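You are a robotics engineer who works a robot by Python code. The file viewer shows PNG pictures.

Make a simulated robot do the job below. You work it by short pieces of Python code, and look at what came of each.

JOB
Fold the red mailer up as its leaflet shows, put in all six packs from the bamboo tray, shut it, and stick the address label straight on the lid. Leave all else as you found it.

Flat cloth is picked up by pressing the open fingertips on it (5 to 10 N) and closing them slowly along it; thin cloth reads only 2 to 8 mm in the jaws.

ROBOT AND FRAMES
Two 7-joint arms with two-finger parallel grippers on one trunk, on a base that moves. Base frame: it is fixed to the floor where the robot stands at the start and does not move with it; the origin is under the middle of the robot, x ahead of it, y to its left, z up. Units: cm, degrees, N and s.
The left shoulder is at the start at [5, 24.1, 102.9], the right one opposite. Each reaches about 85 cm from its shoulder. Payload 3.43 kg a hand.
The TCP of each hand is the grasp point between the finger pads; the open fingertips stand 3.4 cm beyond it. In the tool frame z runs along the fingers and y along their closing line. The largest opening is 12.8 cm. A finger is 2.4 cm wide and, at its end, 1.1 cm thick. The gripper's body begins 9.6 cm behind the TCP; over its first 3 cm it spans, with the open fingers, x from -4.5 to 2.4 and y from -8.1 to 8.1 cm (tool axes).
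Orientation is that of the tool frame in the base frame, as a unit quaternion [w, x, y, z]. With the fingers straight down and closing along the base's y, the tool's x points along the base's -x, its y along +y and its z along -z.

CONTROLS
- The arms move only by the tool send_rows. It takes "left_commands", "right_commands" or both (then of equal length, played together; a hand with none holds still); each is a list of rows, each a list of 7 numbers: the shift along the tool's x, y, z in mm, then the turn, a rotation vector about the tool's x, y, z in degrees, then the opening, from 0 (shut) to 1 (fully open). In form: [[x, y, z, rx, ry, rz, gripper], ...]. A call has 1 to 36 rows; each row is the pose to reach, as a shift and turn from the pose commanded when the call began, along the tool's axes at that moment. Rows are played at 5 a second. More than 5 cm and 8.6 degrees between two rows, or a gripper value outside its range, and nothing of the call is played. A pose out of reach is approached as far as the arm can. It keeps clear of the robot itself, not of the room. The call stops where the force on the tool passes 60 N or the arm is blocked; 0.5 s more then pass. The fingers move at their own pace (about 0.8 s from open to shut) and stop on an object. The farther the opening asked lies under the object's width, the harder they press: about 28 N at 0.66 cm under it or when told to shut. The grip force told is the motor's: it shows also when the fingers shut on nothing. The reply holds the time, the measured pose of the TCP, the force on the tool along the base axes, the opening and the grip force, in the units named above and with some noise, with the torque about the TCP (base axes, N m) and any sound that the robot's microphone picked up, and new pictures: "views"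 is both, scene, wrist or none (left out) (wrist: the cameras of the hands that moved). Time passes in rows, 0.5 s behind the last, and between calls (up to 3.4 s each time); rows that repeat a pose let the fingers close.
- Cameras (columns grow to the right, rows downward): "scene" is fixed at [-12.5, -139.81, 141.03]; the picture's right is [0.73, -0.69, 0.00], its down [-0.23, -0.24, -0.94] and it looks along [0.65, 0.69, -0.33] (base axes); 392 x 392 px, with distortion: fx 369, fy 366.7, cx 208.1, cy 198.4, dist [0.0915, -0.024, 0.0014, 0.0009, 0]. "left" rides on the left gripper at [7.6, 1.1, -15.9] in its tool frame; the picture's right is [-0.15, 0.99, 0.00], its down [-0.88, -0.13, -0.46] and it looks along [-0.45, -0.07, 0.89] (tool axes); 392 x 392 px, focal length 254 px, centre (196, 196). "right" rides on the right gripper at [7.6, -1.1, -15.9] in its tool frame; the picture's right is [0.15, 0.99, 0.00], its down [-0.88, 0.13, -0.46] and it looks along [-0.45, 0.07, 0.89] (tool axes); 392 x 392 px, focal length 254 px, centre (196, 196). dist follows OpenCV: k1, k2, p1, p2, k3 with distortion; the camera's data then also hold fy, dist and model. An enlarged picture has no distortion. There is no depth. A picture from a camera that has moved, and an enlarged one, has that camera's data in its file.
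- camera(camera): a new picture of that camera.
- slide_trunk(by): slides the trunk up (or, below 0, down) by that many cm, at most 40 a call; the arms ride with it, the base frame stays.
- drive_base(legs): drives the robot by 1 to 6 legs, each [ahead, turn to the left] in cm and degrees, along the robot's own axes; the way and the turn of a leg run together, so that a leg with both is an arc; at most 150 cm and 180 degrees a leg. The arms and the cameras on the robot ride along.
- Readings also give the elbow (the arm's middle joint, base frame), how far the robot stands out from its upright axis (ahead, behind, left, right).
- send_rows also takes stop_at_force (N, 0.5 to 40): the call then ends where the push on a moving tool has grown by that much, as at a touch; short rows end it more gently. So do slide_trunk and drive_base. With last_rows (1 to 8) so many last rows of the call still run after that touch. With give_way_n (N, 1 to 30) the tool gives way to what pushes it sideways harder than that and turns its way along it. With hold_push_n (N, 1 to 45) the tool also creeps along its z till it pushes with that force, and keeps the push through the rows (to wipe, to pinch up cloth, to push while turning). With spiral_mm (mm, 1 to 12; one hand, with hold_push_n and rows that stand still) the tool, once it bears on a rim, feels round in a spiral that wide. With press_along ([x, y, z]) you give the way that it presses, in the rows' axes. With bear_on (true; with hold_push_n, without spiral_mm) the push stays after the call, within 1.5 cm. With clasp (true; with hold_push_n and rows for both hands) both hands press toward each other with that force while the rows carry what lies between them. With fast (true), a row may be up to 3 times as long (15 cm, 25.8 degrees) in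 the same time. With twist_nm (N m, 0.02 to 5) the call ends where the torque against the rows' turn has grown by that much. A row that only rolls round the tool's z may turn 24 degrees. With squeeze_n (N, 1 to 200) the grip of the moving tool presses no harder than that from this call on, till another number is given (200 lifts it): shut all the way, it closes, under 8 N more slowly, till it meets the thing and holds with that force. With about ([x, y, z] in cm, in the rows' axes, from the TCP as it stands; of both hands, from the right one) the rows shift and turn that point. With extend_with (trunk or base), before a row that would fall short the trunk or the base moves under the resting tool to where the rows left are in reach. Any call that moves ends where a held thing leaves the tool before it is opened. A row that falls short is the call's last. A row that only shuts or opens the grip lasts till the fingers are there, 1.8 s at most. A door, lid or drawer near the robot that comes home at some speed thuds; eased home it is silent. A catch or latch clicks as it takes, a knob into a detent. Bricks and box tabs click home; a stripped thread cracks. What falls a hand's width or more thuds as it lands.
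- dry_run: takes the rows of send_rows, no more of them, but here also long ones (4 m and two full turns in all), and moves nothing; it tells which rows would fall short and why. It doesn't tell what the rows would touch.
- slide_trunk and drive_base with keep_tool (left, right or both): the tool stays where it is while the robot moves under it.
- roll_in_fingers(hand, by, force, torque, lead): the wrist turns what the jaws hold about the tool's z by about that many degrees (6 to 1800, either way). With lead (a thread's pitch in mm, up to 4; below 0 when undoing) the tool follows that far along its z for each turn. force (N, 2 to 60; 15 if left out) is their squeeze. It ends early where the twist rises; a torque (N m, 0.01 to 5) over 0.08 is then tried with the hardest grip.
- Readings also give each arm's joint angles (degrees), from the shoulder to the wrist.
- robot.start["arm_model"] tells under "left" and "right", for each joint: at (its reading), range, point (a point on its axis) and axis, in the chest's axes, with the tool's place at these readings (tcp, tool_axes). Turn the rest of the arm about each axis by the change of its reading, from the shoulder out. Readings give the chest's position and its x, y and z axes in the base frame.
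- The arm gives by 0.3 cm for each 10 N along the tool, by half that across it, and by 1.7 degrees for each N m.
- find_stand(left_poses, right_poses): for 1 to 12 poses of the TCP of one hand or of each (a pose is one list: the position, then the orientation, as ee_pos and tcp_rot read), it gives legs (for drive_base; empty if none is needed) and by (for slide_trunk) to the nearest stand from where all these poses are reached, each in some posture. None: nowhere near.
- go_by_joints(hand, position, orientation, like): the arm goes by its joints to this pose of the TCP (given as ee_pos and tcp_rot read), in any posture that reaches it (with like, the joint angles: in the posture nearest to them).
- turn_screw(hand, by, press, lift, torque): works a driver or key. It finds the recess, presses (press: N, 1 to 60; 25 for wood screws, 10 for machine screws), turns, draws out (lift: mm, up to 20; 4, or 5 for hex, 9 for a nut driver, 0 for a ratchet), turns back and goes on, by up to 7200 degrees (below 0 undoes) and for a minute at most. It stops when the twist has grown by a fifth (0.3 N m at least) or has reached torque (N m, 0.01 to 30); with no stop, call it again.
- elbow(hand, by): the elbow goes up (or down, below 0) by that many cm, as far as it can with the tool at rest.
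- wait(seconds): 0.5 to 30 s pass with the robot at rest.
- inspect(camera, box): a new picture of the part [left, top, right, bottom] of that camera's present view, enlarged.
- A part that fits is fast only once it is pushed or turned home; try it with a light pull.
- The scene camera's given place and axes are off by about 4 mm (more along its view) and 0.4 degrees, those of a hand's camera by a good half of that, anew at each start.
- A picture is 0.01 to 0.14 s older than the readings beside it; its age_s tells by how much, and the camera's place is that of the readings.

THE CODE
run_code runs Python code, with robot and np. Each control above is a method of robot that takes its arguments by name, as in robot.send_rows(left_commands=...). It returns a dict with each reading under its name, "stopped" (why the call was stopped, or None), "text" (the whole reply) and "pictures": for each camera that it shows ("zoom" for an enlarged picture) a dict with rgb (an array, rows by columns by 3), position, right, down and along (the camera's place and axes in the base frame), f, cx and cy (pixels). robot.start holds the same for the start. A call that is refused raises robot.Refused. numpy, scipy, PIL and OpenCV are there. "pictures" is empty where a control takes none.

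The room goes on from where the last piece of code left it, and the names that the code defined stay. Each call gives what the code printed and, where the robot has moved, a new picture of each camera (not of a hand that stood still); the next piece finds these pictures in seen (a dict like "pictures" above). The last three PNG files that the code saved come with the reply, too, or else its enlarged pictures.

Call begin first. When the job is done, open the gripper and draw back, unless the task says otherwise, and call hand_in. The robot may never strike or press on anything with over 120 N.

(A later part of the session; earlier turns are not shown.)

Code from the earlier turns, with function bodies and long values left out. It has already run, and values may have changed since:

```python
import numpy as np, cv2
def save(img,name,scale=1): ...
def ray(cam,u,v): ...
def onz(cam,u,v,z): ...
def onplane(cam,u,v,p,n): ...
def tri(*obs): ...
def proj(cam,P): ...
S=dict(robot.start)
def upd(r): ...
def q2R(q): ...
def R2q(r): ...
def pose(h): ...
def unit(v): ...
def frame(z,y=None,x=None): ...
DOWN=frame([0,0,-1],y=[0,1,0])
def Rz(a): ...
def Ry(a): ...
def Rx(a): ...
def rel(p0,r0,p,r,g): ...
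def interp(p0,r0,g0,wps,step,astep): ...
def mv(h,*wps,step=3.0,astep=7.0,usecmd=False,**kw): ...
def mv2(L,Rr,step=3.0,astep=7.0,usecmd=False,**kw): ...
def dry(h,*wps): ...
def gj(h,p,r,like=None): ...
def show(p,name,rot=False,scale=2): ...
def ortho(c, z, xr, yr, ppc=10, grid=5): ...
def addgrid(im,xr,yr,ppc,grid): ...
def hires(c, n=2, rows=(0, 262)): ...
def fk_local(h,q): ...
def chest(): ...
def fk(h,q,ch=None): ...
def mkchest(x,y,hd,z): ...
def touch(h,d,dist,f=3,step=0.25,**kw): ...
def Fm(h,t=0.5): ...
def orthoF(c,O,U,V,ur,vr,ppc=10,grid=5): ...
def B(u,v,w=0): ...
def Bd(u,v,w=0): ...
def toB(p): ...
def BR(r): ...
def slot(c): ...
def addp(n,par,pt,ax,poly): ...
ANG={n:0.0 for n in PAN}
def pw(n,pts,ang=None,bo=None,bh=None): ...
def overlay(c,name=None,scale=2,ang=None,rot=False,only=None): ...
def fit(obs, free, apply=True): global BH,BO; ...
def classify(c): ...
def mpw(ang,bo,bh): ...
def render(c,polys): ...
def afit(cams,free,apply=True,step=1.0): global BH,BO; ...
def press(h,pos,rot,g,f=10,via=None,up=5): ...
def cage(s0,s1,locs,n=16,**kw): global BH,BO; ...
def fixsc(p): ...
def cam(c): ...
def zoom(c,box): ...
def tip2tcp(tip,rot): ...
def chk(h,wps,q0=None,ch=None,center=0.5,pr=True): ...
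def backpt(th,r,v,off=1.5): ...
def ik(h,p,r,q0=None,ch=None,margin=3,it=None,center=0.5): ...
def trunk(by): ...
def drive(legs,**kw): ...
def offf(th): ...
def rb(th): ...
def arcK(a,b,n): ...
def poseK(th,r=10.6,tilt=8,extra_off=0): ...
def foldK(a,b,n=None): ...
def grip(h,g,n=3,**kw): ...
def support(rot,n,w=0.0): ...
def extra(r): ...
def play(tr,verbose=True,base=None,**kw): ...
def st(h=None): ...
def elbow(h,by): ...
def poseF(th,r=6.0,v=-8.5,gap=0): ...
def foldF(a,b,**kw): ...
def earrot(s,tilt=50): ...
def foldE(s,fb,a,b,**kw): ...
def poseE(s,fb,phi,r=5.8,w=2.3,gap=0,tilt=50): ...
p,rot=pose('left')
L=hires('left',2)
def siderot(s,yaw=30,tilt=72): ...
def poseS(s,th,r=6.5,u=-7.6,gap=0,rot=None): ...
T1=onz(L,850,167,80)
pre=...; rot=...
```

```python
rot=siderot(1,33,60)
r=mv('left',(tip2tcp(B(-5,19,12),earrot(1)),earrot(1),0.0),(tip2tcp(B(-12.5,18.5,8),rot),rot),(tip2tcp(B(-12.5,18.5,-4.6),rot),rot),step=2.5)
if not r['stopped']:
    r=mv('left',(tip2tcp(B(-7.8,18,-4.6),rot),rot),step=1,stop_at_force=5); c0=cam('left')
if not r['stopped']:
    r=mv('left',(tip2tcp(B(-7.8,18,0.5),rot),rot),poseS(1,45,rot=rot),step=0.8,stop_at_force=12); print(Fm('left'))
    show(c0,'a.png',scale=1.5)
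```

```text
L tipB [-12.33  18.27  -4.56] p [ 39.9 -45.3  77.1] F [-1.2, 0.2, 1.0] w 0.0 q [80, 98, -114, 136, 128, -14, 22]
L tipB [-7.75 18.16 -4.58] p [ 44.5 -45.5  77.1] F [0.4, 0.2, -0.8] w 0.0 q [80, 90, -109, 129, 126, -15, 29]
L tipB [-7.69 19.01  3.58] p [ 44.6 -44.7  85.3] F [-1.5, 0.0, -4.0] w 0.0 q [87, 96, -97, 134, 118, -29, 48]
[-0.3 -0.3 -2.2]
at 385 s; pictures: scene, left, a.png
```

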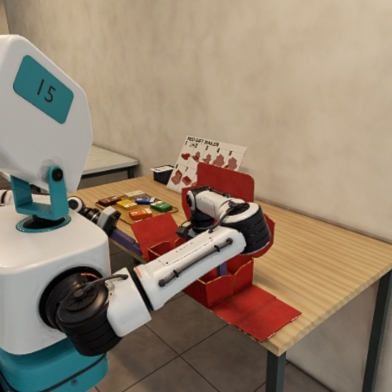

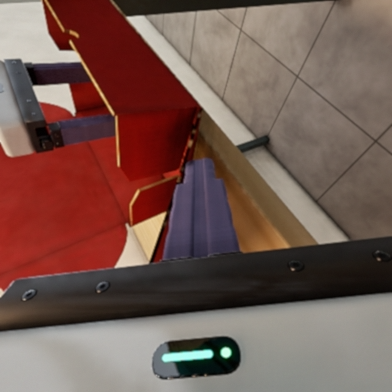

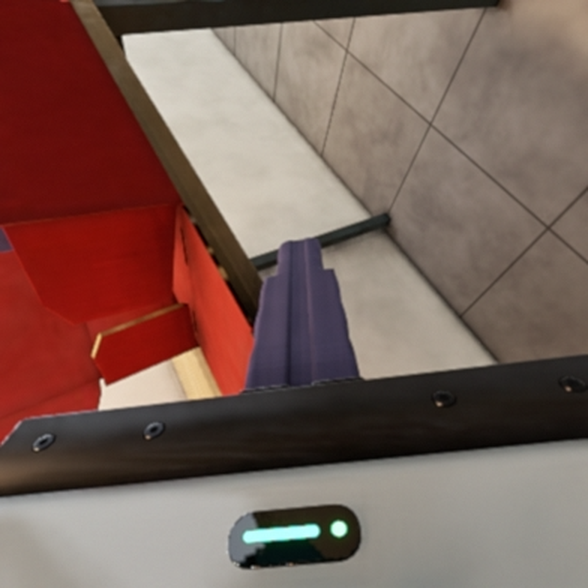

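```python
rot=siderot(1,33,60)
def foldS(s,a,b,u0=-7.6,u1=-6.0,rot=None,**kw):
    h='left' if s>0 else 'right'; n=max(2,int(abs(b-a)/6))
    return mv(h,*[poseS(s,t,u=u,rot=rot) for t,u in zip(np.linspace(a,b,n+1)[1:],np.linspace(u0,u1,n+1)[1:])],step=1.2,**kw)
r=foldS(1,45,80,rot=rot,stop_at_force=12); print(Fm('left'))
r=foldS(1,80,89,-6,-6,rot=rot,stop_at_force=8); print(Fm('left'))
ANG['SL']=89; c1=cam('left'); z1=zoom('scene',[110,180,230,300])
save(np.hstack([overlay(c1,None,1.5),overlay(z1,None,1.5)]),'a.png')
```

```text
L tipB [-6.03 15.99  6.3 ] p [ 46.2 -47.7  88. ] F [-1.4, 1.8, -2.4] w 0.0 q [88, 90, -93, 134, 109, -29, 64]
[-1.1  0.9 -0.3]
L tipB [-6.11 14.65  6.6 ] p [ 46.1 -49.   88.3] F [-0.9, 1.2, -0.7] w 0.0 q [89, 87, -92, 135, 104, -29, 71]
[-1.2  1.2 -0.4]
at 389 s; pictures: scene, left, a.png
```

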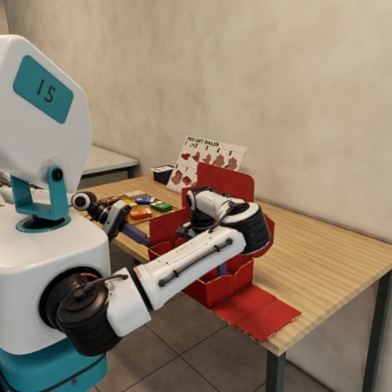

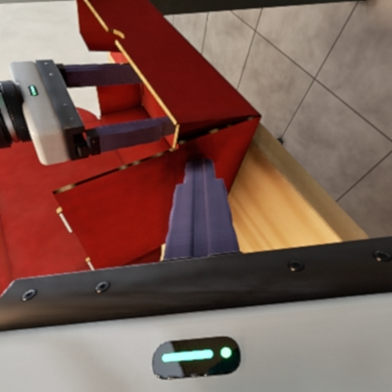

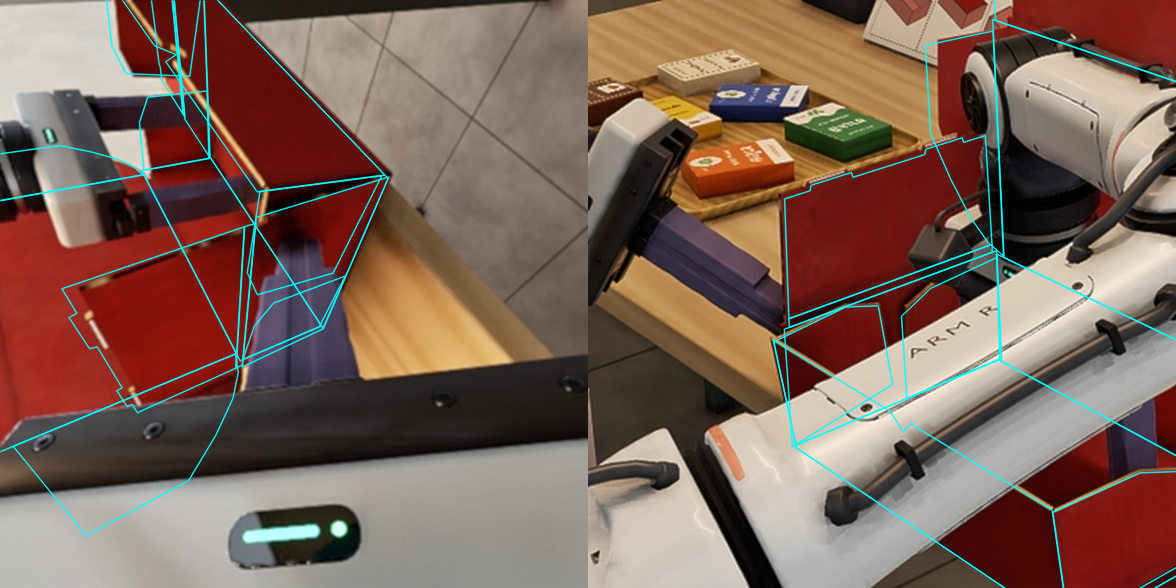

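```python
rot=siderot(1,33,60)
foldS(1,89,42,-6,-7.6,rot=rot)
p,r=pose('left'); mv('left',(p+[-5,0,0],None),(p+[-5,0,8],None),step=2)
# nudge the front wall
rn=BR(Rz(30)*Rx(-40)*DOWN); off=support(rn,Bd(1,0,0))
mv('left',(tip2tcp(B(-12.5,9.5,9),rn),rn),(tip2tcp(B(-12,9.5,6.5),rn),rn),step=2)
mv('left',(tip2tcp(B(-8.7-off+0.1,9.5,6.5),rn),rn),step=0.5,stop_at_force=4); print(Fm('left'))
c1=cam('right')
mv('left',(tip2tcp(B(-12,9.5,6.5),rn),rn),(tip2tcp(B(-12,14,16),rn),rn),step=1.5)
c2=cam('right')
p,r=pose('right'); mv('right',(p+[0,0,2],None),(p+[-2,0,12],None),([47,-82,100],DOWN,1.0))
mv('left',(tip2tcp(B(-5,9,18),BR(DOWN)),BR(DOWN),1.0))
A=hires('right',2);L=hires('left',2); ANG['SL']=52
afit([A,L],['x','y','h','SL'],step=0.5)
save(np.hstack([overlay(A,None,.75)[:420],overlay(L,None,.75)[:420]]),'a.png')
```

```text
L tipB [-7.4  19.32  3.44] p [ 44.8 -44.4  85.1] F [-0.5, 0.1, 0.0] w 0.0 q [84, 96, -96, 133, 120, -28, 45]
L tipB [-12.52  19.19  11.37] p [ 39.7 -44.4  93.1] F [0.7, -0.8, 0.2] w 0.0 q [92, 106, -82, 142, 125, -41, 57]
L tipB [-11.93   9.49   6.45] p [ 40.6 -54.7  89. ] F [0.5, -1.1, 0.1] w 0.0 q [90, 69, -75, 142, 91, -60, 106]
L tipB [-10.15   9.51   6.53] p [ 42.5 -54.7  89.1] F [-0.9, -0.7, -1.6] w 0.0 q [88, 67, -75, 138, 91, -60, 103]
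[-0.9 -0.3 -1. ]
L tipB [-11.97  13.97  16.2 ] p [ 40.7 -50.2  98.8] F [-0.1, -0.6, -0.3] w 0.0 q [98, 73, -63, 133, 112, -73, 97]
R tipB [ -6.2  -15.93  15.5 ] p [ 47.  -82.1  98.9] F [0.4, 0.3, -0.1] w 12.77 q [123, 36, -95, 97, 118, -101, 61]
L tipB [-4.97  9.07 18.07] p [ 48.7 -57.1 101.5] F [-0.2, -0.9, 0.6] w 12.81 q [116, 23, -84, 86, 114, -107, 68]
fit 22699 -> 20737.0 BO [ 53.35 -66.43  80.  ] BH -0.74 {'SL': np.float64(52.0)}
at 404 s; pictures: scene, right, left, a.png
```

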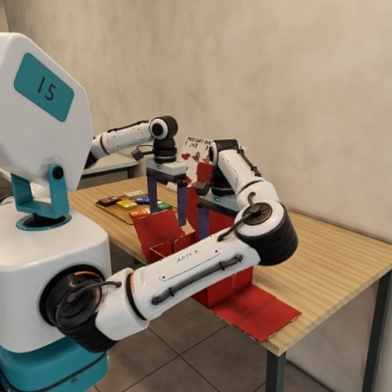

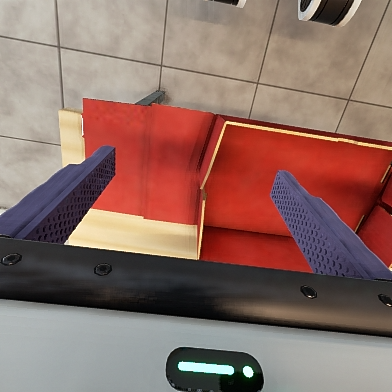

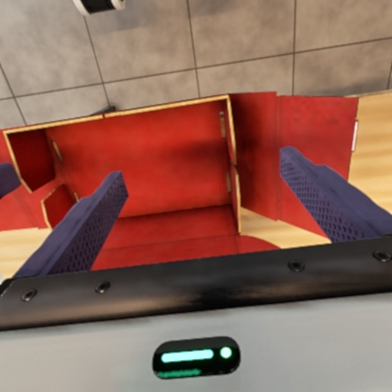

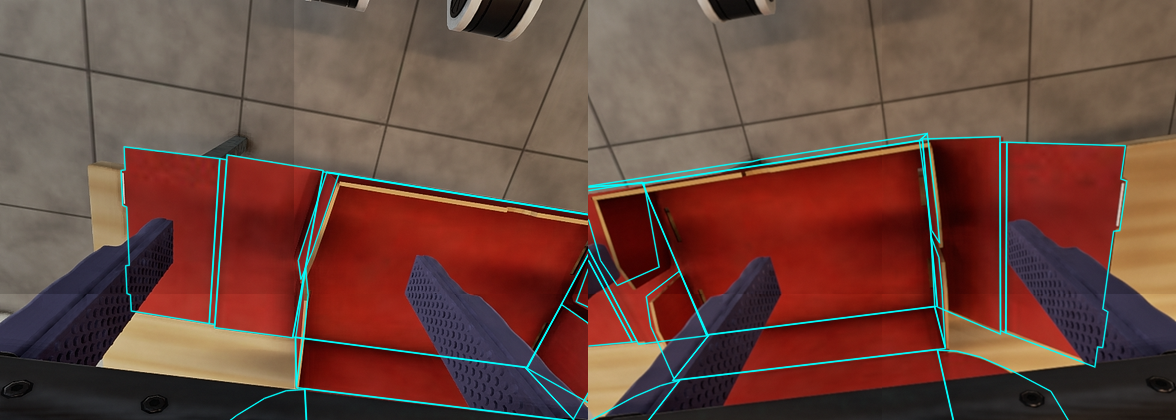

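```python
ANG['F']=85.5
LH=BR(Ry(-6)*DOWN)
press('left',tip2tcp(B(0.3,4.7,0.45),LH),LH,0.62,20,via=[(tip2tcp(B(-1.5,4.7,14),LH),LH,0.62),(None,None,None,2)],up=4)
rot=earrot(-1)
mv('right',(tip2tcp(B(-3,-20,11),rot),rot,0.0),(None,None,None,3),poseE(-1,-1,68))
foldE(-1,-1,68,134); foldE(-1,-1,134,75)
mv('right',poseE(-1,1,72))
foldE(-1,1,72,129); foldE(-1,1,129,75)
p,rot=pose('right'); mv('right',(p+[-2,-3,0],None),(tip2tcp(B(-1,-15,14),BR(Rx(10)*DOWN)),BR(Rx(10)*DOWN),1.0))
A=hires('right',2); ANG['eFR']=88; overlay(A,'a.png',1.2)
```

```text
L tipB [0.37 4.61 1.17] p [ 53.4 -61.8  84.6] F [0.2, 0.3, 0.0] w 7.96 q [104, 18, -98, 90, 97, -85, 71]
STOPPED stopped in row 6 (left hand): the force on the tool changed by as much as was asked; the commanded pose now li
L tipB [0.32 4.69 0.51] p [ 53.4 -61.7  83.9] F [0.1, 0.4, 0.8] w 7.96 q [103, 18, -98, 91, 97, -85, 72]
L tipB [0.33 4.68 0.47] p [ 53.4 -61.7  83.8] F [-3.9, 1.8, 21.6] w 7.96 q [103, 19, -98, 91, 96, -84, 71]
R tipB [ -4.17 -16.39   2.34] p [ 48.9 -85.4  84.5] F [-0.2, -0.1, -0.7] w 2.3 q [88, 68, -92, 101, 135, -63, 19]
R tipB [-3.86 -9.94  2.24] p [ 49.3 -78.9  84.4] F [-0.7, -1.4, 0.1] w 0.0 q [88, 60, -92, 104, 130, -56, 29]
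R tipB [ -3.5  -15.74   2.36] p [ 49.6 -84.7  84.6] F [0.6, 0.0, 0.0] w 0.0 q [88, 66, -92, 100, 134, -63, 20]
R tipB [  3.56 -16.04   2.09] p [ 56.7 -85.1  84.3] F [1.4, -0.2, 0.1] w 0.0 q [86, 54, -90, 79, 137, -69, 14]
R tipB [  3.36 -10.3    2.49] p [ 56.5 -79.4  84.7] F [0.0, -1.5, -1.0] w 0.0 q [86, 50, -89, 85, 133, -62, 22]
R tipB [  3.45 -15.76   2.22] p [ 56.5 -84.8  84.4] F [-0.6, -0.3, 0.2] w 0.0 q [86, 55, -89, 81, 136, -68, 15]
R tipB [ -1.14 -14.89  14.1 ] p [ 52.  -81.9  97.4] F [0.4, 0.4, -0.1] w 12.76 q [117, 38, -95, 88, 117, -94, 52]
at 425 s; pictures: scene, right, left, a.png
```

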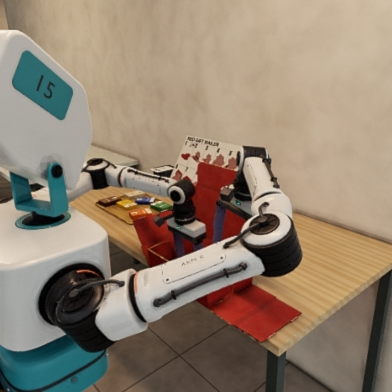

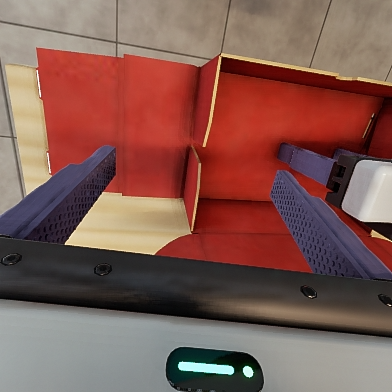

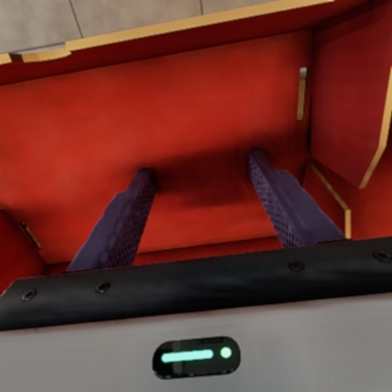

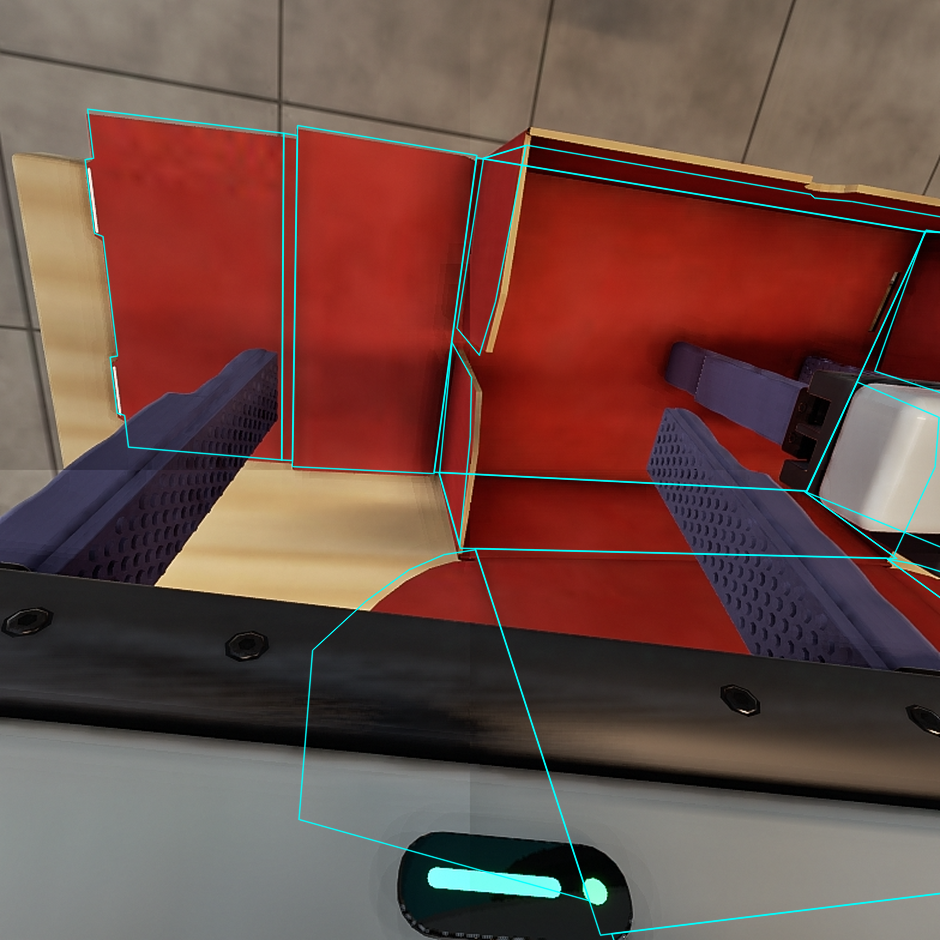

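```python
ANG.update(F=82.5,eFR=90,eKR=90,K=90.5)
print(toB(onz(A,88/1.2,160/1.2,80)))
rot=siderot(-1,33,60)
r=mv('right',(tip2tcp(B(-5,-19,12),earrot(-1)),earrot(-1),0.0),(tip2tcp(B(-12.5,-18.5,8),rot),rot),(tip2tcp(B(-12.5,-18.5,-4.6),rot),rot),step=2.5)
if not r['stopped']:
    r=mv('right',(tip2tcp(B(-8.0,-18,-4.6),rot),rot),step=1,stop_at_force=5)
if not r['stopped']:
    r=mv('right',(tip2tcp(B(-8.0,-18,0.5),rot),rot),poseS(-1,45,rot=rot),step=0.8,stop_at_force=12); print(Fm('right'))
if not r['stopped']:
    r=foldS(-1,45,80,rot=rot,stop_at_force=12)
    r=foldS(-1,80,92,-6,-6,rot=rot,stop_at_force=6); print(Fm('right'))
    ANG['SR']=90; c1=cam('right'); z1=zoom('scene',[170,220,290,340])
    save(np.hstack([overlay(c1,None,1.5),overlay(z1,None,1.5)]),'a.png')
```

```text
[ -6.08 -30.8    0.  ]
R tipB [-12.1  -18.55  -4.85] p [ 39.4 -87.3  76.8] F [0.7, -0.1, -0.1] w 0.8 q [80, 98, -114, 134, 131, -16, 17]
R tipB [ -8.47 -17.91  -4.48] p [ 43.  -86.7  77.2] F [0.0, -1.2, 0.5] w 0.0 q [80, 91, -110, 130, 127, -15, 27]
R tipB [ -7.59 -19.16   3.53] p [ 43.9 -87.9  85.2] F [-0.5, 0.0, -4.1] w 0.0 q [86, 96, -98, 132, 123, -29, 43]
[-2.2 -0.3 -2.4]
R tipB [ -5.87 -16.11   6.43] p [ 45.6 -84.9  88.1] F [-0.5, -1.7, -1.6] w 0.0 q [88, 90, -92, 133, 112, -30, 61]
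STOPPED stopped in row 2 (right hand): the force on the tool changed by as much as was asked; the commanded pose now l
R tipB [ -6.19 -14.69   6.52] p [ 45.3 -83.5  88.2] F [-1.6, -2.6, 0.0] w 0.0 q [87, 88, -92, 135, 106, -28, 68]
[-1.2 -1.8  0.6]
at 440 s; pictures: scene, right, a.png
```

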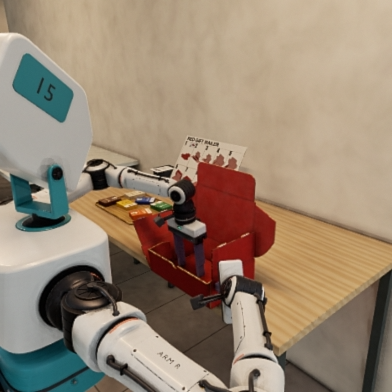

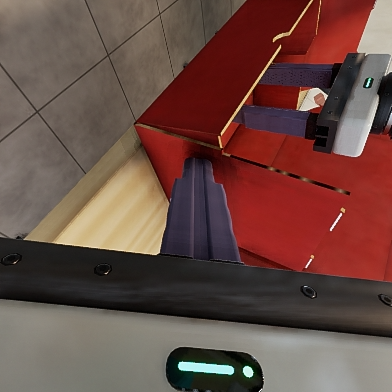

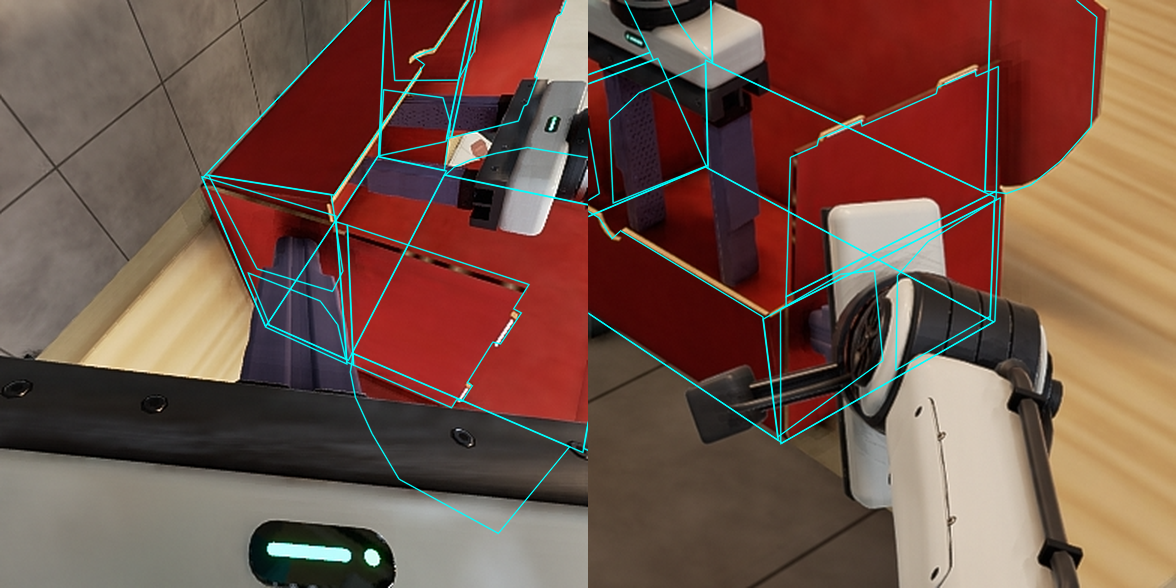

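```python
rot=siderot(-1,33,60)
foldS(-1,88,42,-6,-7.6,rot=rot)
def poseI(s,th,psi,p,L=None,d=5.3,gap=0,gapO=0.05,u=0.0,aw=13.4):
    rad=np.radians; dirv=lambda a:np.array([np.cos(rad(a)),np.sin(rad(a))])
    al=th+psi; n=np.array([np.sin(rad(al)),-np.cos(rad(al))])
    Ip=np.array([aw,0.15])+8.4*dirv(th)+0.6*dirv(th+psi/2)+d*dirv(al)+n*(0.15+gap+1.0*max(0,np.cos(rad(al-p))))
    e=np.array([np.sin(rad(p)),-np.cos(rad(p))]); f=-dirv(p)
    if L is None: L=(aw+0.15+gapO-Ip[0])/e[0]
    c=Ip+e*L/2-3.4*f
    return B(u,s*c[0],c[1]),BR(Rx(-s*(90-p))*DOWN),float(np.clip(L/12.8,0,1))
SCH=[(0,45,8.5),(15,45,8.5),(30,45,8.5),(45,45,8.5),(60,48,8.0),(70,53,7.3),(80,59,None),(90,66,None),(100,73,None),(110,81,None),(120,88,None),(130,90,None),(140,90,None),(150,90,None),(160,90,None),(170,90,None),(180,90,None)]
W=[poseI(-1,45,0,45,8.5,gap=1.5)]+[poseI(-1,t,0,45,8.5) for t in (50,70)]+[poseI(-1,90,*x) for x in SCH]
for w in W[::2]: print(toB(w[0]),round(w[2]*12.8,2),end='; ')
print()
p,r=pose('right'); mv('right',(p+[-2,-9,3],None),(W[0][0]+[-3,-2,0],W[0][1],W[0][2]),W[0],step=2)
dry('right',*W)
```

```text
R tipB [ -7.32 -19.23   3.33] p [ 44.1 -88.   85. ] F [0.2, -0.2, 0.0] w 0.0 q [83, 96, -96, 132, 122, -28, 43]
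[ -0.   -30.79   7.79] 8.5; [ -0.   -24.69  12.63] 8.5; [ -0.   -17.99  13.83] 8.5; [  0.   -14.94  12.36] 8.5; [ -0.   -13.09  11.51] 7.3; [ -0.   -12.02  10.91] 6.48; [ -0.   -11.27  10.13] 5.79; [ -0.   -11.15   8.91] 4.9; [ -0.   -11.82   7.59] 3.56; [ -0.   -12.67   6.81] 1.87; 
R tipB [ -0.07 -28.19   5.47] p [ 52.9 -97.   87.9] F [0.6, 0.9, 0.2] w 8.53 q [90, 66, -86, 78, 134, -85, 10]
every row is in reach
at 445 s; pictures: scene, right
```

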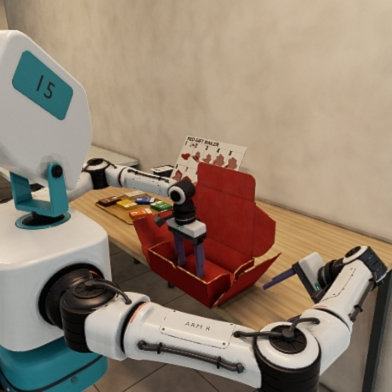

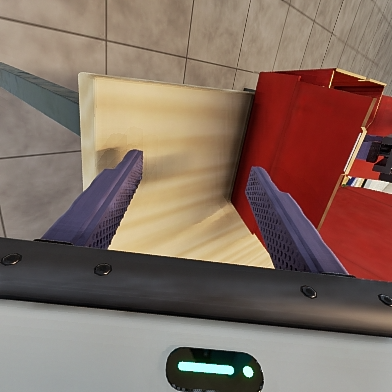

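```python
def setroll(n,th,psi): ANG['S'+n]=th; ANG['P'+n]=psi/2; ANG['I'+n]=psi/2
def look2(h,box,name='a.png'):
    c1=cam(h); c2=cam('left' if h=='right' else 'right'); z1=zoom('scene',box)
    save(np.hstack([overlay(c1,None,1.5)[:400],overlay(c2,None,1.5)[:400]]),name); overlay(z1,'b.png',1.5)
r=mv('right',*[poseI(-1,t,0,45,8.5) for t in (50,60,70,80,90)],*[poseI(-1,90,*x) for x in SCH[1:3]],step=1.2,astep=4,stop_at_force=12); print(Fm('right'))
if not r['stopped']:
    r=mv('right',*[poseI(-1,90,*x) for x in SCH[3:5]],step=0.8,astep=4,stop_at_force=12); print(Fm('right'),S['left_force'])
setroll('R',90,60); look2('right',[170,220,290,340])
```

```text
R tipB [  0.09 -14.19  10.85] p [ 53.2 -83.   93.3] F [-0.2, -2.0, -0.5] w 8.49 q [95, 56, -84, 91, 130, -74, 33]
[-1.4 -2.  -1.5]
R tipB [  0.03 -11.47   9.29] p [ 53.2 -80.2  91.8] F [0.0, -1.5, 1.9] w 7.98 q [96, 53, -86, 94, 127, -70, 38]
[ 2.  -1.7  2.4] [1.2, 0.7, 20.3]
at 454 s; pictures: scene, right, a.png, b.png
```

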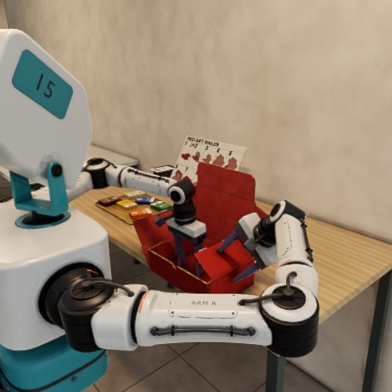

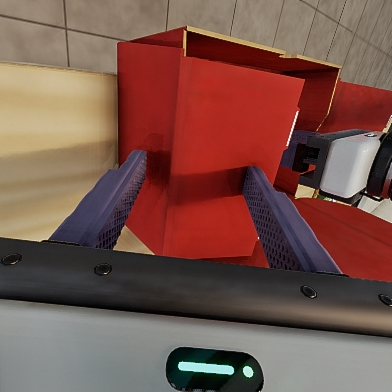

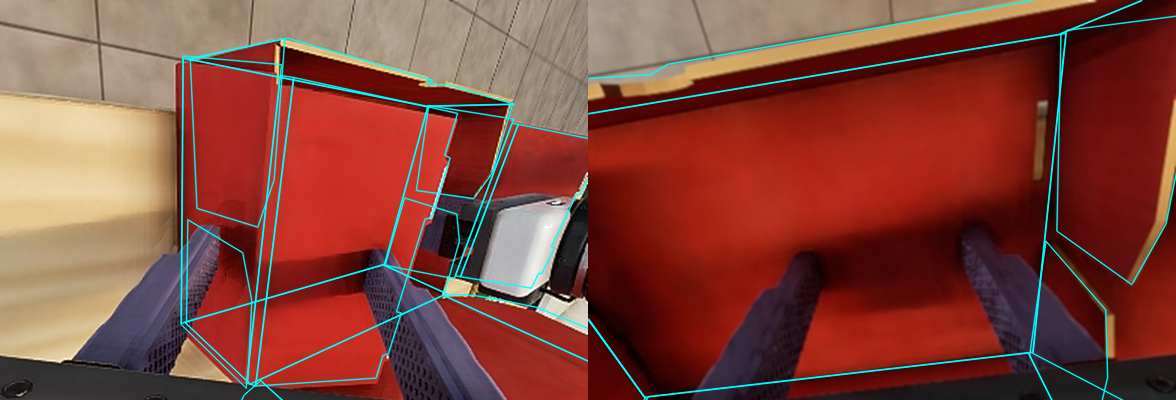

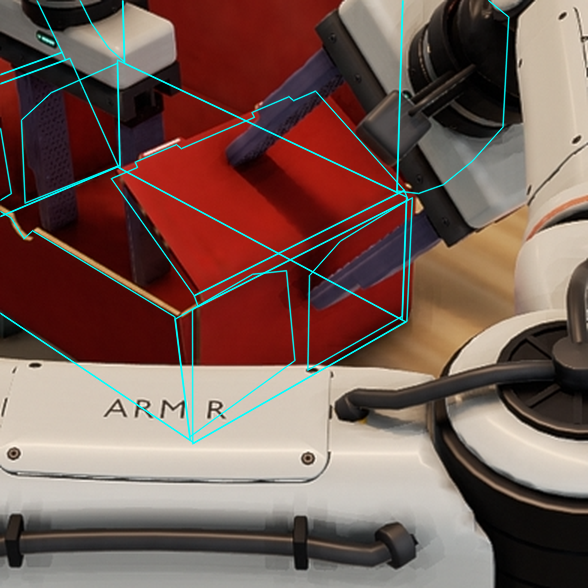

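```python
def roll(s,sch,aw=13.5,**kw):
    h='left' if s>0 else 'right'; W=[]
    for x in sch:
        w=poseI(s,90,*x,aw=aw); W.append((*w,2))
    return mv(h,*W,step=0.8,astep=4,stop_at_force=14,**kw)
r=roll(-1,SCH[5:8],squeeze_n=30); print(Fm('right'),S['right_finger_force'])
if not r['stopped']:
    r=roll(-1,SCH[8:11]); print(Fm('right'),S['right_finger_force'],S['left_force'])
setroll('R',90,120); look2('right',[170,220,290,340])
```

```text
R tipB [ -0.13 -10.69   7.85] p [ 53.1 -78.5  91. ] F [0.2, -1.2, 2.7] w 6.45 q [104, 43, -92, 93, 116, -78, 50]
[-0.3 -1.5  1.9] 0.2
R tipB [  0.14 -11.05   6.17] p [ 53.3 -77.6  89.6] F [0.8, 1.1, 3.7] w 5.42 q [111, 28, -100, 88, 109, -89, 59]
[-0.2  0.   3.1] 0.4 [1.1, 0.3, 20.0]
at 459 s; pictures: scene, right, a.png, b.png
```

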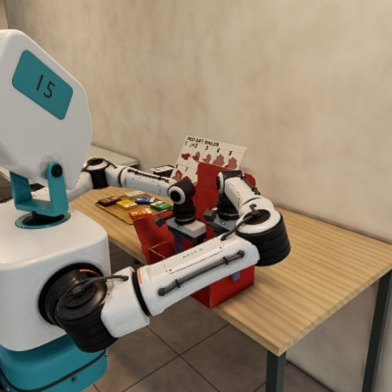

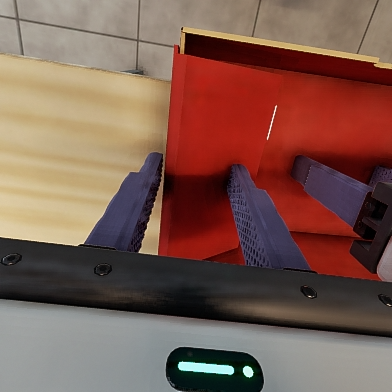

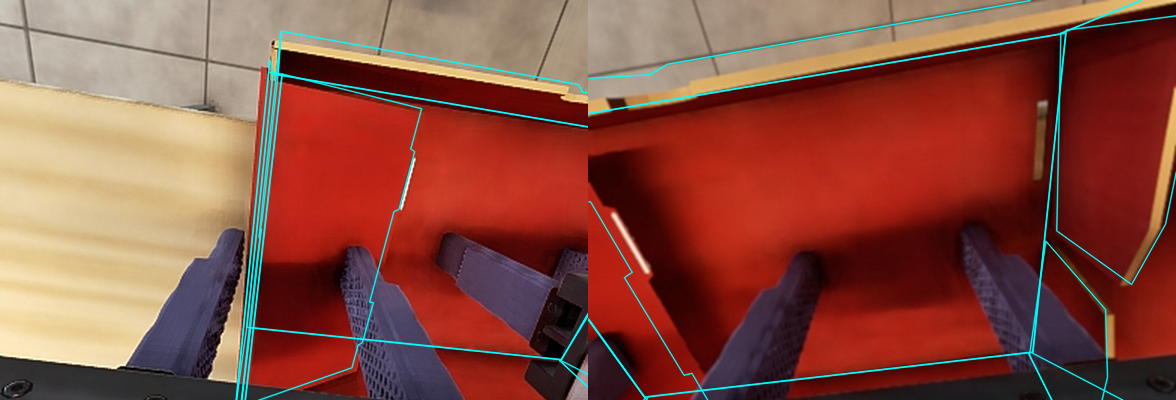

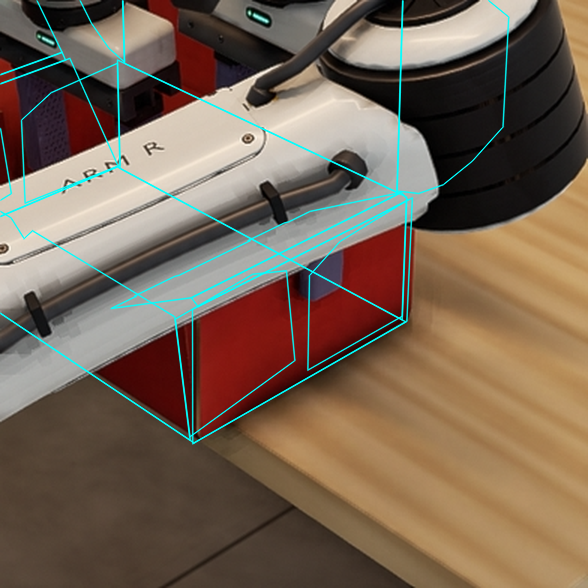

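```python
r=roll(-1,SCH[11:15]); print(Fm('right'),S['right_finger_force'])
c0=cam('left')
if not r['stopped']:
    r=roll(-1,SCH[15:]); print(Fm('right'),S['right_finger_force'])
if not r['stopped']:
    r=grip('right',0.0,5); print(Fm('right'),S['right_finger_force'])
setroll('R',90,180); look2('right',[170,220,290,340])
```

```text
R tipB [  0.08 -12.23   3.6 ] p [ 53.3 -78.7  87. ] F [0.8, 1.6, 0.9] w 2.75 q [109, 29, -101, 90, 107, -88, 58]
[2.2 1.5 1.5] 1.4
R tipB [ -0.19 -12.63   3.65] p [ 53.  -79.1  87. ] F [1.5, 13.0, 4.7] w 1.98 q [108, 31, -101, 92, 106, -87, 58]
[ 0.3 11.   4.1] 27.7
R tipB [ -0.2  -12.67   3.65] p [ 52.9 -79.2  87. ] F [1.6, 11.8, 3.5] w 1.98 q [108, 31, -101, 92, 106, -87, 58]
[ 0.3 11.4  3.9] 27.7
at 465 s; pictures: scene, right, a.png, b.png
```

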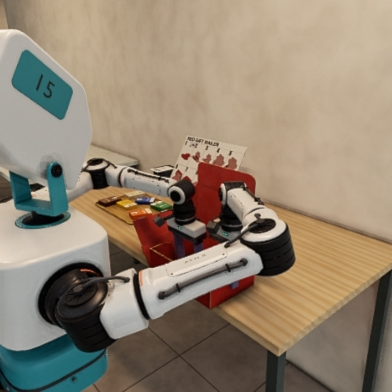

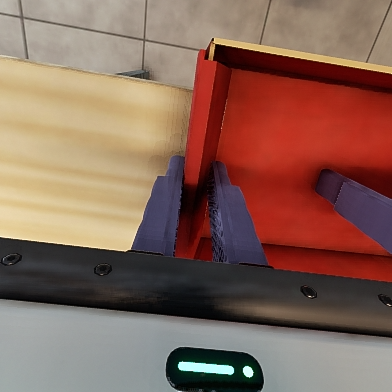

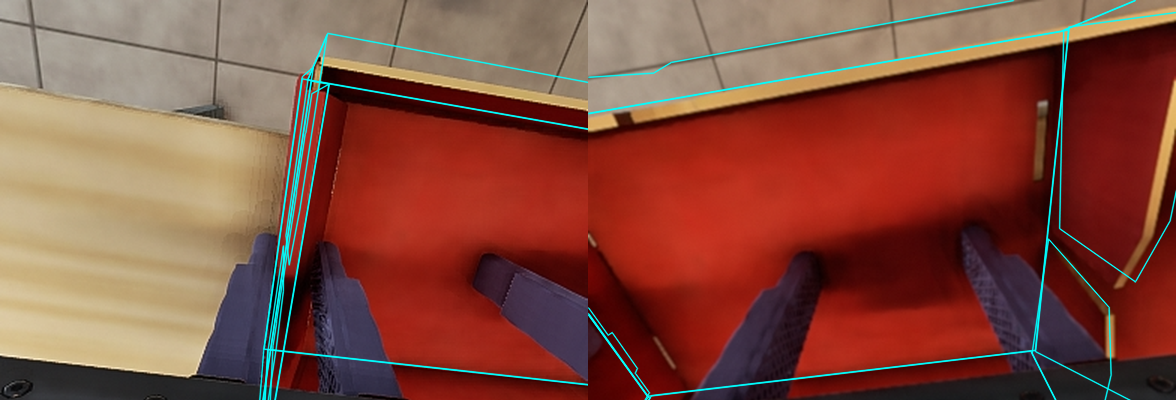

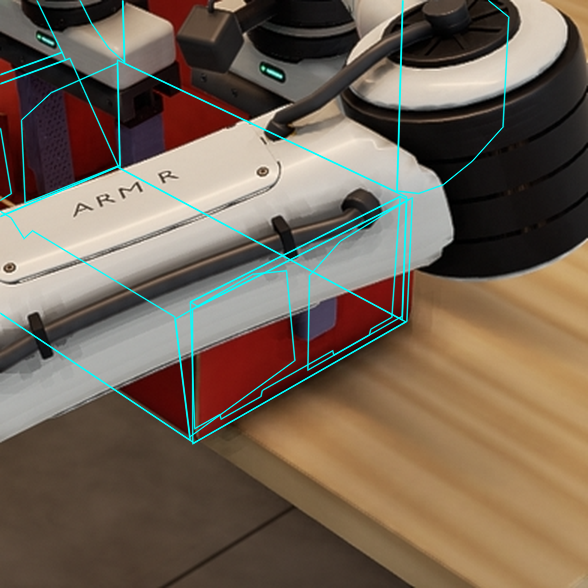

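```python
a=zoom('right',[180,25,260,105]); show(a,'a.png')
b=zoom('right',[175,80,255,160]); show(b,'b.png')
c=zoom('left',[0,140,110,250]); show(c,'c.png')
print(S['right_wrist_torque'],S['left_force'])
```

```text
[0.73, -0.09, 0.09] [1.1, -1.4, 20.1]
at 465 s; pictures: a.png, b.png, c.png
```

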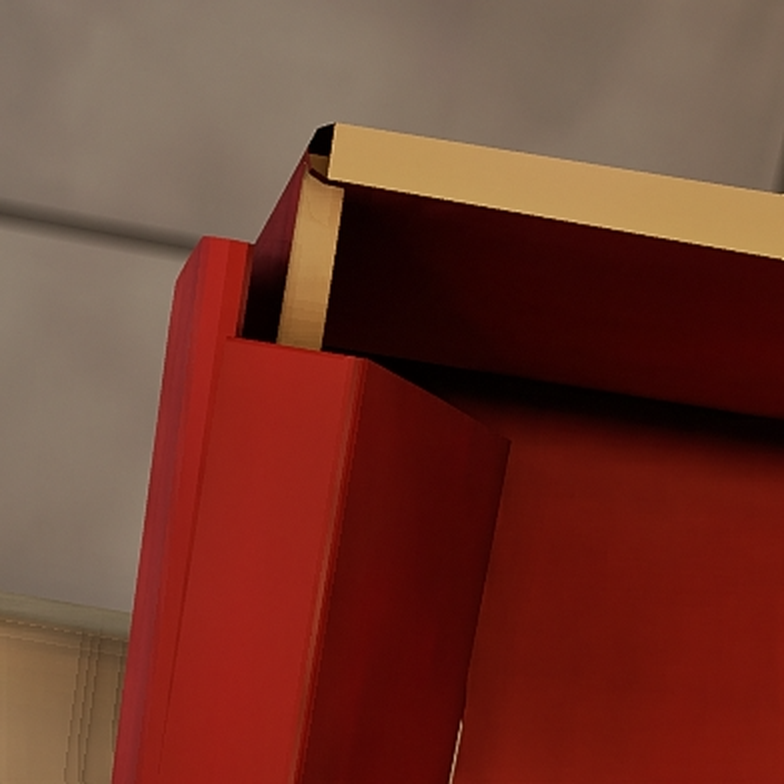

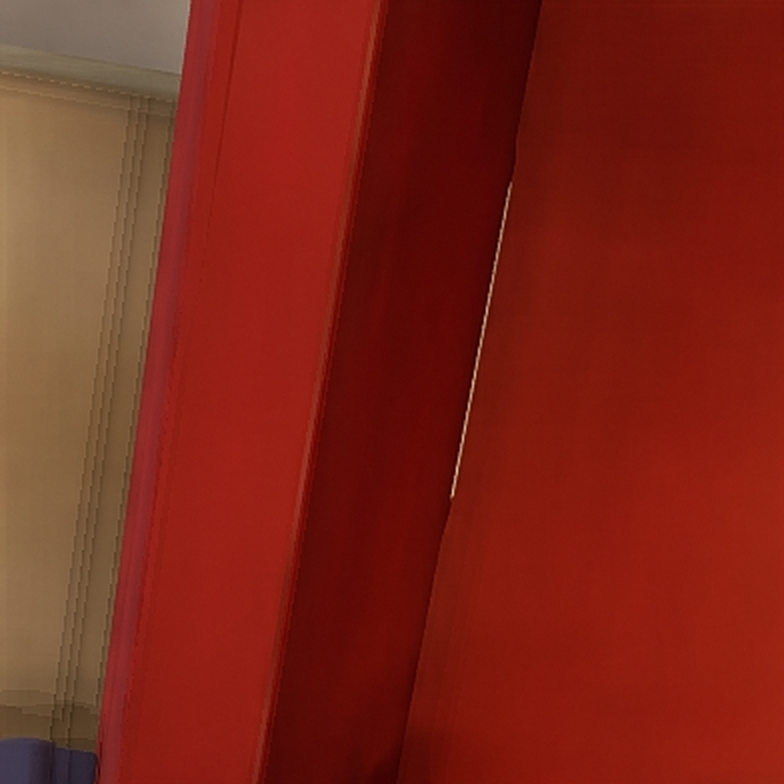

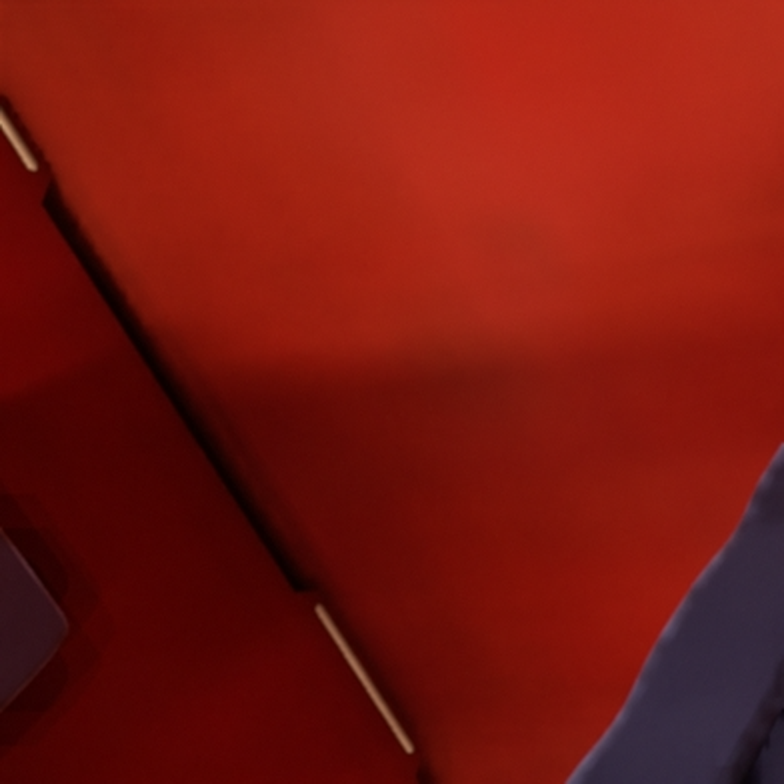

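```python
rot=BR(DOWN)
def tipw(s,a,w,u=0): return tip2tcp(B(u,s*a,w),BR(DOWN))
mv('right',(tipw(-1,12.3,3.6),rot,3.0/12.8,3))
r=mv('right',(tipw(-1,11.9,2.2),rot,3.8/12.8,3),(tipw(-1,11.9,0.9),rot,None,3),step=0.5,stop_at_force=12); print(Fm('right'))
if not r['stopped']:
    r=mv('right',(tipw(-1,12.35,0.9),rot,2.9/12.8,3)); print(Fm('right'),S['right_finger_force'])
    r=mv('right',(tipw(-1,12.85,0.9),rot,0.0,4),(None,None,None,4)); print(Fm('right'),S['right_finger_force'])
look2('right',[170,220,290,340])
```

```text
R tipB [  0.   -12.97   3.39] p [ 53.2 -79.3  86.8] F [0.0, 1.1, 1.6] w 3.0 q [108, 28, -102, 89, 106, -89, 59]
R tipB [ -0.05 -11.92   0.88] p [ 53.2 -78.4  84.3] F [0.4, -0.5, 0.7] w 3.83 q [106, 28, -103, 91, 104, -85, 60]
[ 0.5 -1.2 -0.3]
R tipB [  0.05 -12.16   0.83] p [ 53.2 -78.6  84.2] F [-1.7, 1.5, -0.9] w 2.94 q [106, 29, -103, 91, 104, -84, 59]
[-2.6  0.8  0.4] 3.4
R tipB [  0.04 -13.15   1.07] p [ 53.2 -79.6  84.5] F [-0.7, -2.4, 2.6] w 0.89 q [106, 30, -103, 92, 104, -85, 59]
[-1.6 -3.9  2.2] 25.5
at 472 s; pictures: scene, right, a.png, b.png
```

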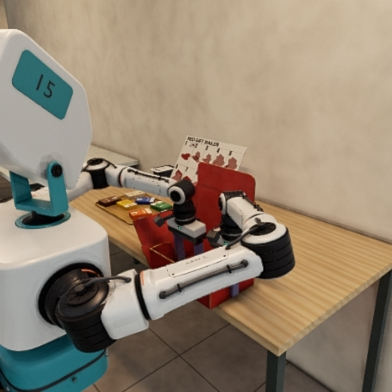

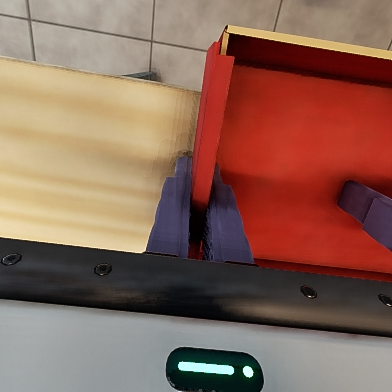

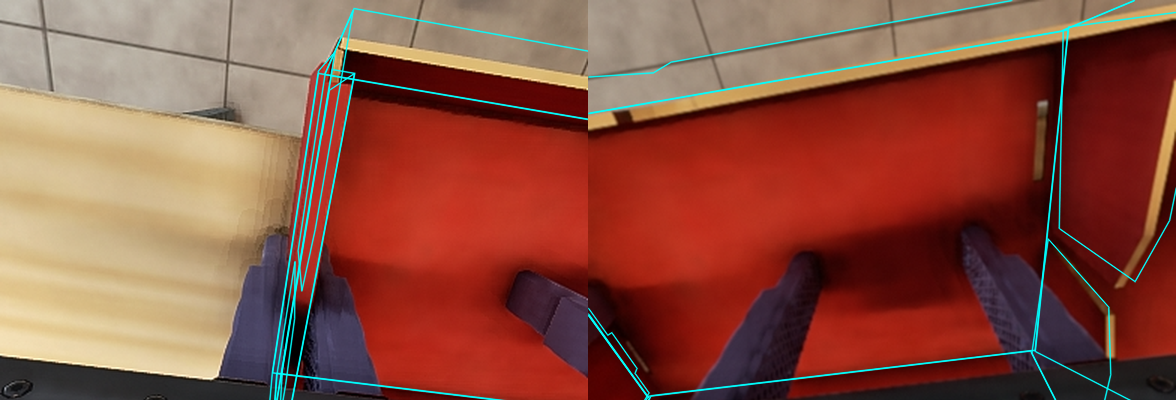

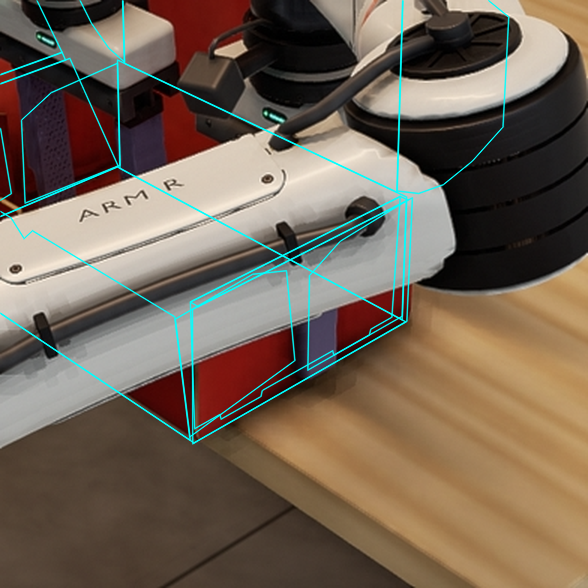

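```python
print(S['text'])
def Fm(h,t=0.5):
    r=upd(robot.wait(seconds=t)); e=extra(r)
    if e: print('>>',e)
    return np.array(S[h+'_force'])
c=zoom('left',[0,160,110,270])
mv('right',(tipw(-1,13.1,1.05),BR(DOWN),1.7/12.8,4)); print(Fm('right'),S['right_finger_force'])
c2=zoom('left',[0,160,110,270]); a=zoom('right',[170,20,280,130])
save(np.hstack([c['rgb'],c2['rgb'],a['rgb']]),'a.png')
print(list(S.keys()))
```

```text
clock: 471.5
left_ee_pos: [53.33, -61.78, 83.83]
left_tcp_rot: [0.058, 0.008, 0.998, 0.0]
left_force: [0.8, 0.3, 19.0]
left_mean force: [0.86, -0.43, 19.41]
left_still pressing with: 20
left_wrist_torque: [0.05, 0.11, 0.03]
left_width: 7.96
left_finger_force: 0.0
left_joint angles: [102.2, 18.6, -97.6, 91.0, 95.3, -84.1, 72.1]
left_elbow: [39.82, -33.5, 108.63]
right_ee_pos: [53.19, -79.57, 84.47]
right_tcp_rot: [0.004, 0.007, 1.0, -0.002]
right_force: [-1.6, -3.9, 2.2]
right_mean force: [-1.12, -3.09, 2.63]
right_wrist_torque: [0.08, -0.08, 0.28]
right_width: 0.87
right_finger_force: 25.5
right_joint angles: [106.5, 30.1, -103.2, 91.8, 103.7, -85.0, 59.1]
right_elbow: [36.09, -103.51, 110.08]
trunk travel left (down, up): [-19.6, 20.5]
robot x, y, heading: [4.95, -65.03, -1.0]
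stands out: [53.2, 28.0, 38.1, 44.7]
chest position: [4.71, -65.33, 102.58]
chest axes: [[0.9998, -0.0194, 0.0018], [0.0194, 0.9998, 0.0004], [-0.0018, -0.0003, 1.0]]
R tipB [  0.14 -13.03   1.02] p [ 53.3 -79.4  84.4] F [-0.3, 0.0, 0.2] w 1.67 q [106, 30, -103, 92, 104, -85, 59]
[-0.1  0.3 -0.4] 0.0
['stopped', 'text', 'clock', 'left_ee_pos', 'left_tcp_rot', 'left_force', 'left_wrist_torque', 'left_width', 'left_finger_force', 'left_joint angles', 'left_elbow', 'right_ee_pos', 'right_tcp_rot', 'right_force', 'right_wrist_torque', 'right_width', 'right_finger_force', 'right_joint angles', 'right_elbow', 'trunk travel left (down, up)', 'robot x, y, heading', 'stands out', 'chest position', 'chest axes', 'pictures', 'arm_model', 'left hand out of reach, approached as far as the arm can', "left joints allow a turn about the tool's z of", "right joints allow a turn about the tool's z of", 'right hand out of reach, approached as far as the arm can', 'stopped in row 18 (left hand)', 'left_mean force', 'right_mean force', 'stopped in row 18 (right hand)', 'stopped in row 9 (right hand)', 'stopped in row 6 (right hand)', 'stopped in row 5 (right hand)', 'right_still pressing with', 'stopped in row 6 (left hand)', 'stopped in row 10 (left hand)', 'stopped in row 7 (left hand)', 'stopped in row 8 (right hand)', 'stopped in row 15 (left hand)', 'left_still pressing with', 'stopped in row 5 (left hand)', 'stopped in row 7 (right hand)', 'stopped in row 2 (right hand)']
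at 473 s; pictures: scene, right, a.png
```

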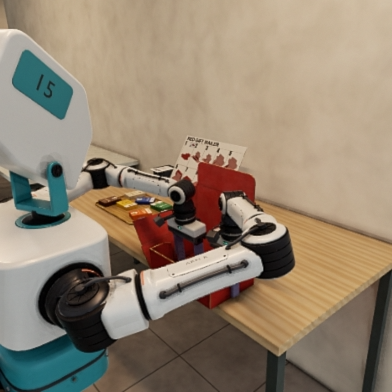

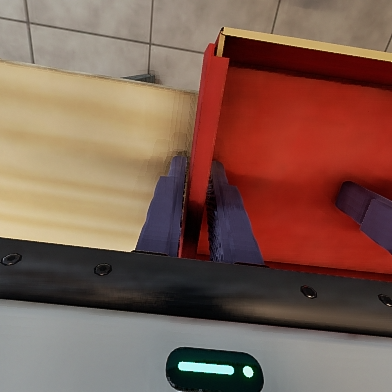

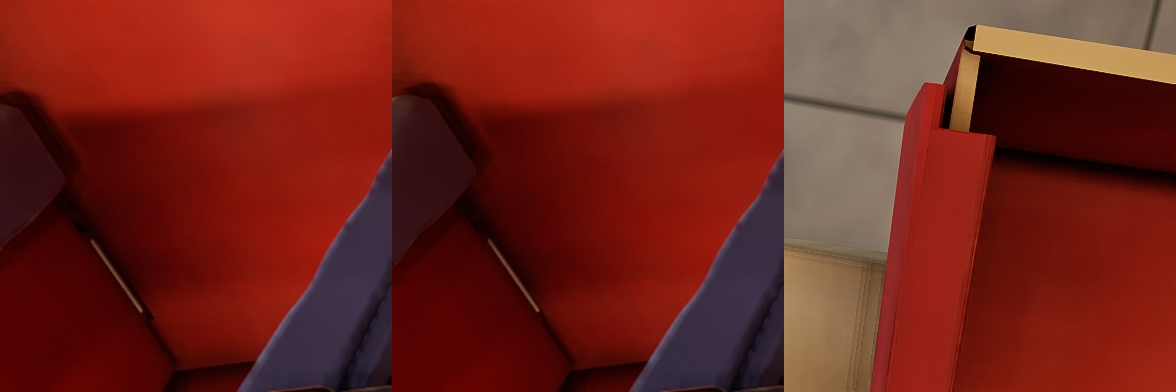

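```python
mv('right',(None,None,4.0/12.8,4)); print(Fm('right'))
mv('right',(tipw(-1,13.1,11),BR(DOWN)),step=2)
c2=zoom('left',[0,170,80,250]); show(c2,'a.png',scale=1.5)
rot=BR(Rx(-14)*DOWN)
mv('right',(tip2tcp(B(0,-14.5,11),rot),rot,0.6))
a=hires('right',3); save(a['rgb'][:800,300:1000],'b.png')
```

```text
R tipB [  0.17 -13.04   0.99] p [ 53.4 -79.5  84.4] F [-0.3, -1.7, -0.7] w 3.96 q [106, 30, -103, 92, 104, -85, 59]
[-0.2  0.3 -0.4]
R tipB [ -0.08 -13.05  10.84] p [ 53.1 -79.5  94.2] F [-0.5, 0.1, -1.6] w 3.96 q [114, 28, -98, 85, 111, -96, 57]
R tipB [ -0.02 -14.52  11.1 ] p [ 53.2 -80.1  94.4] F [0.1, -0.4, -0.9] w 7.67 q [116, 20, -102, 82, 107, -104, 58]
at 478 s; pictures: scene, right, a.png, b.png
```

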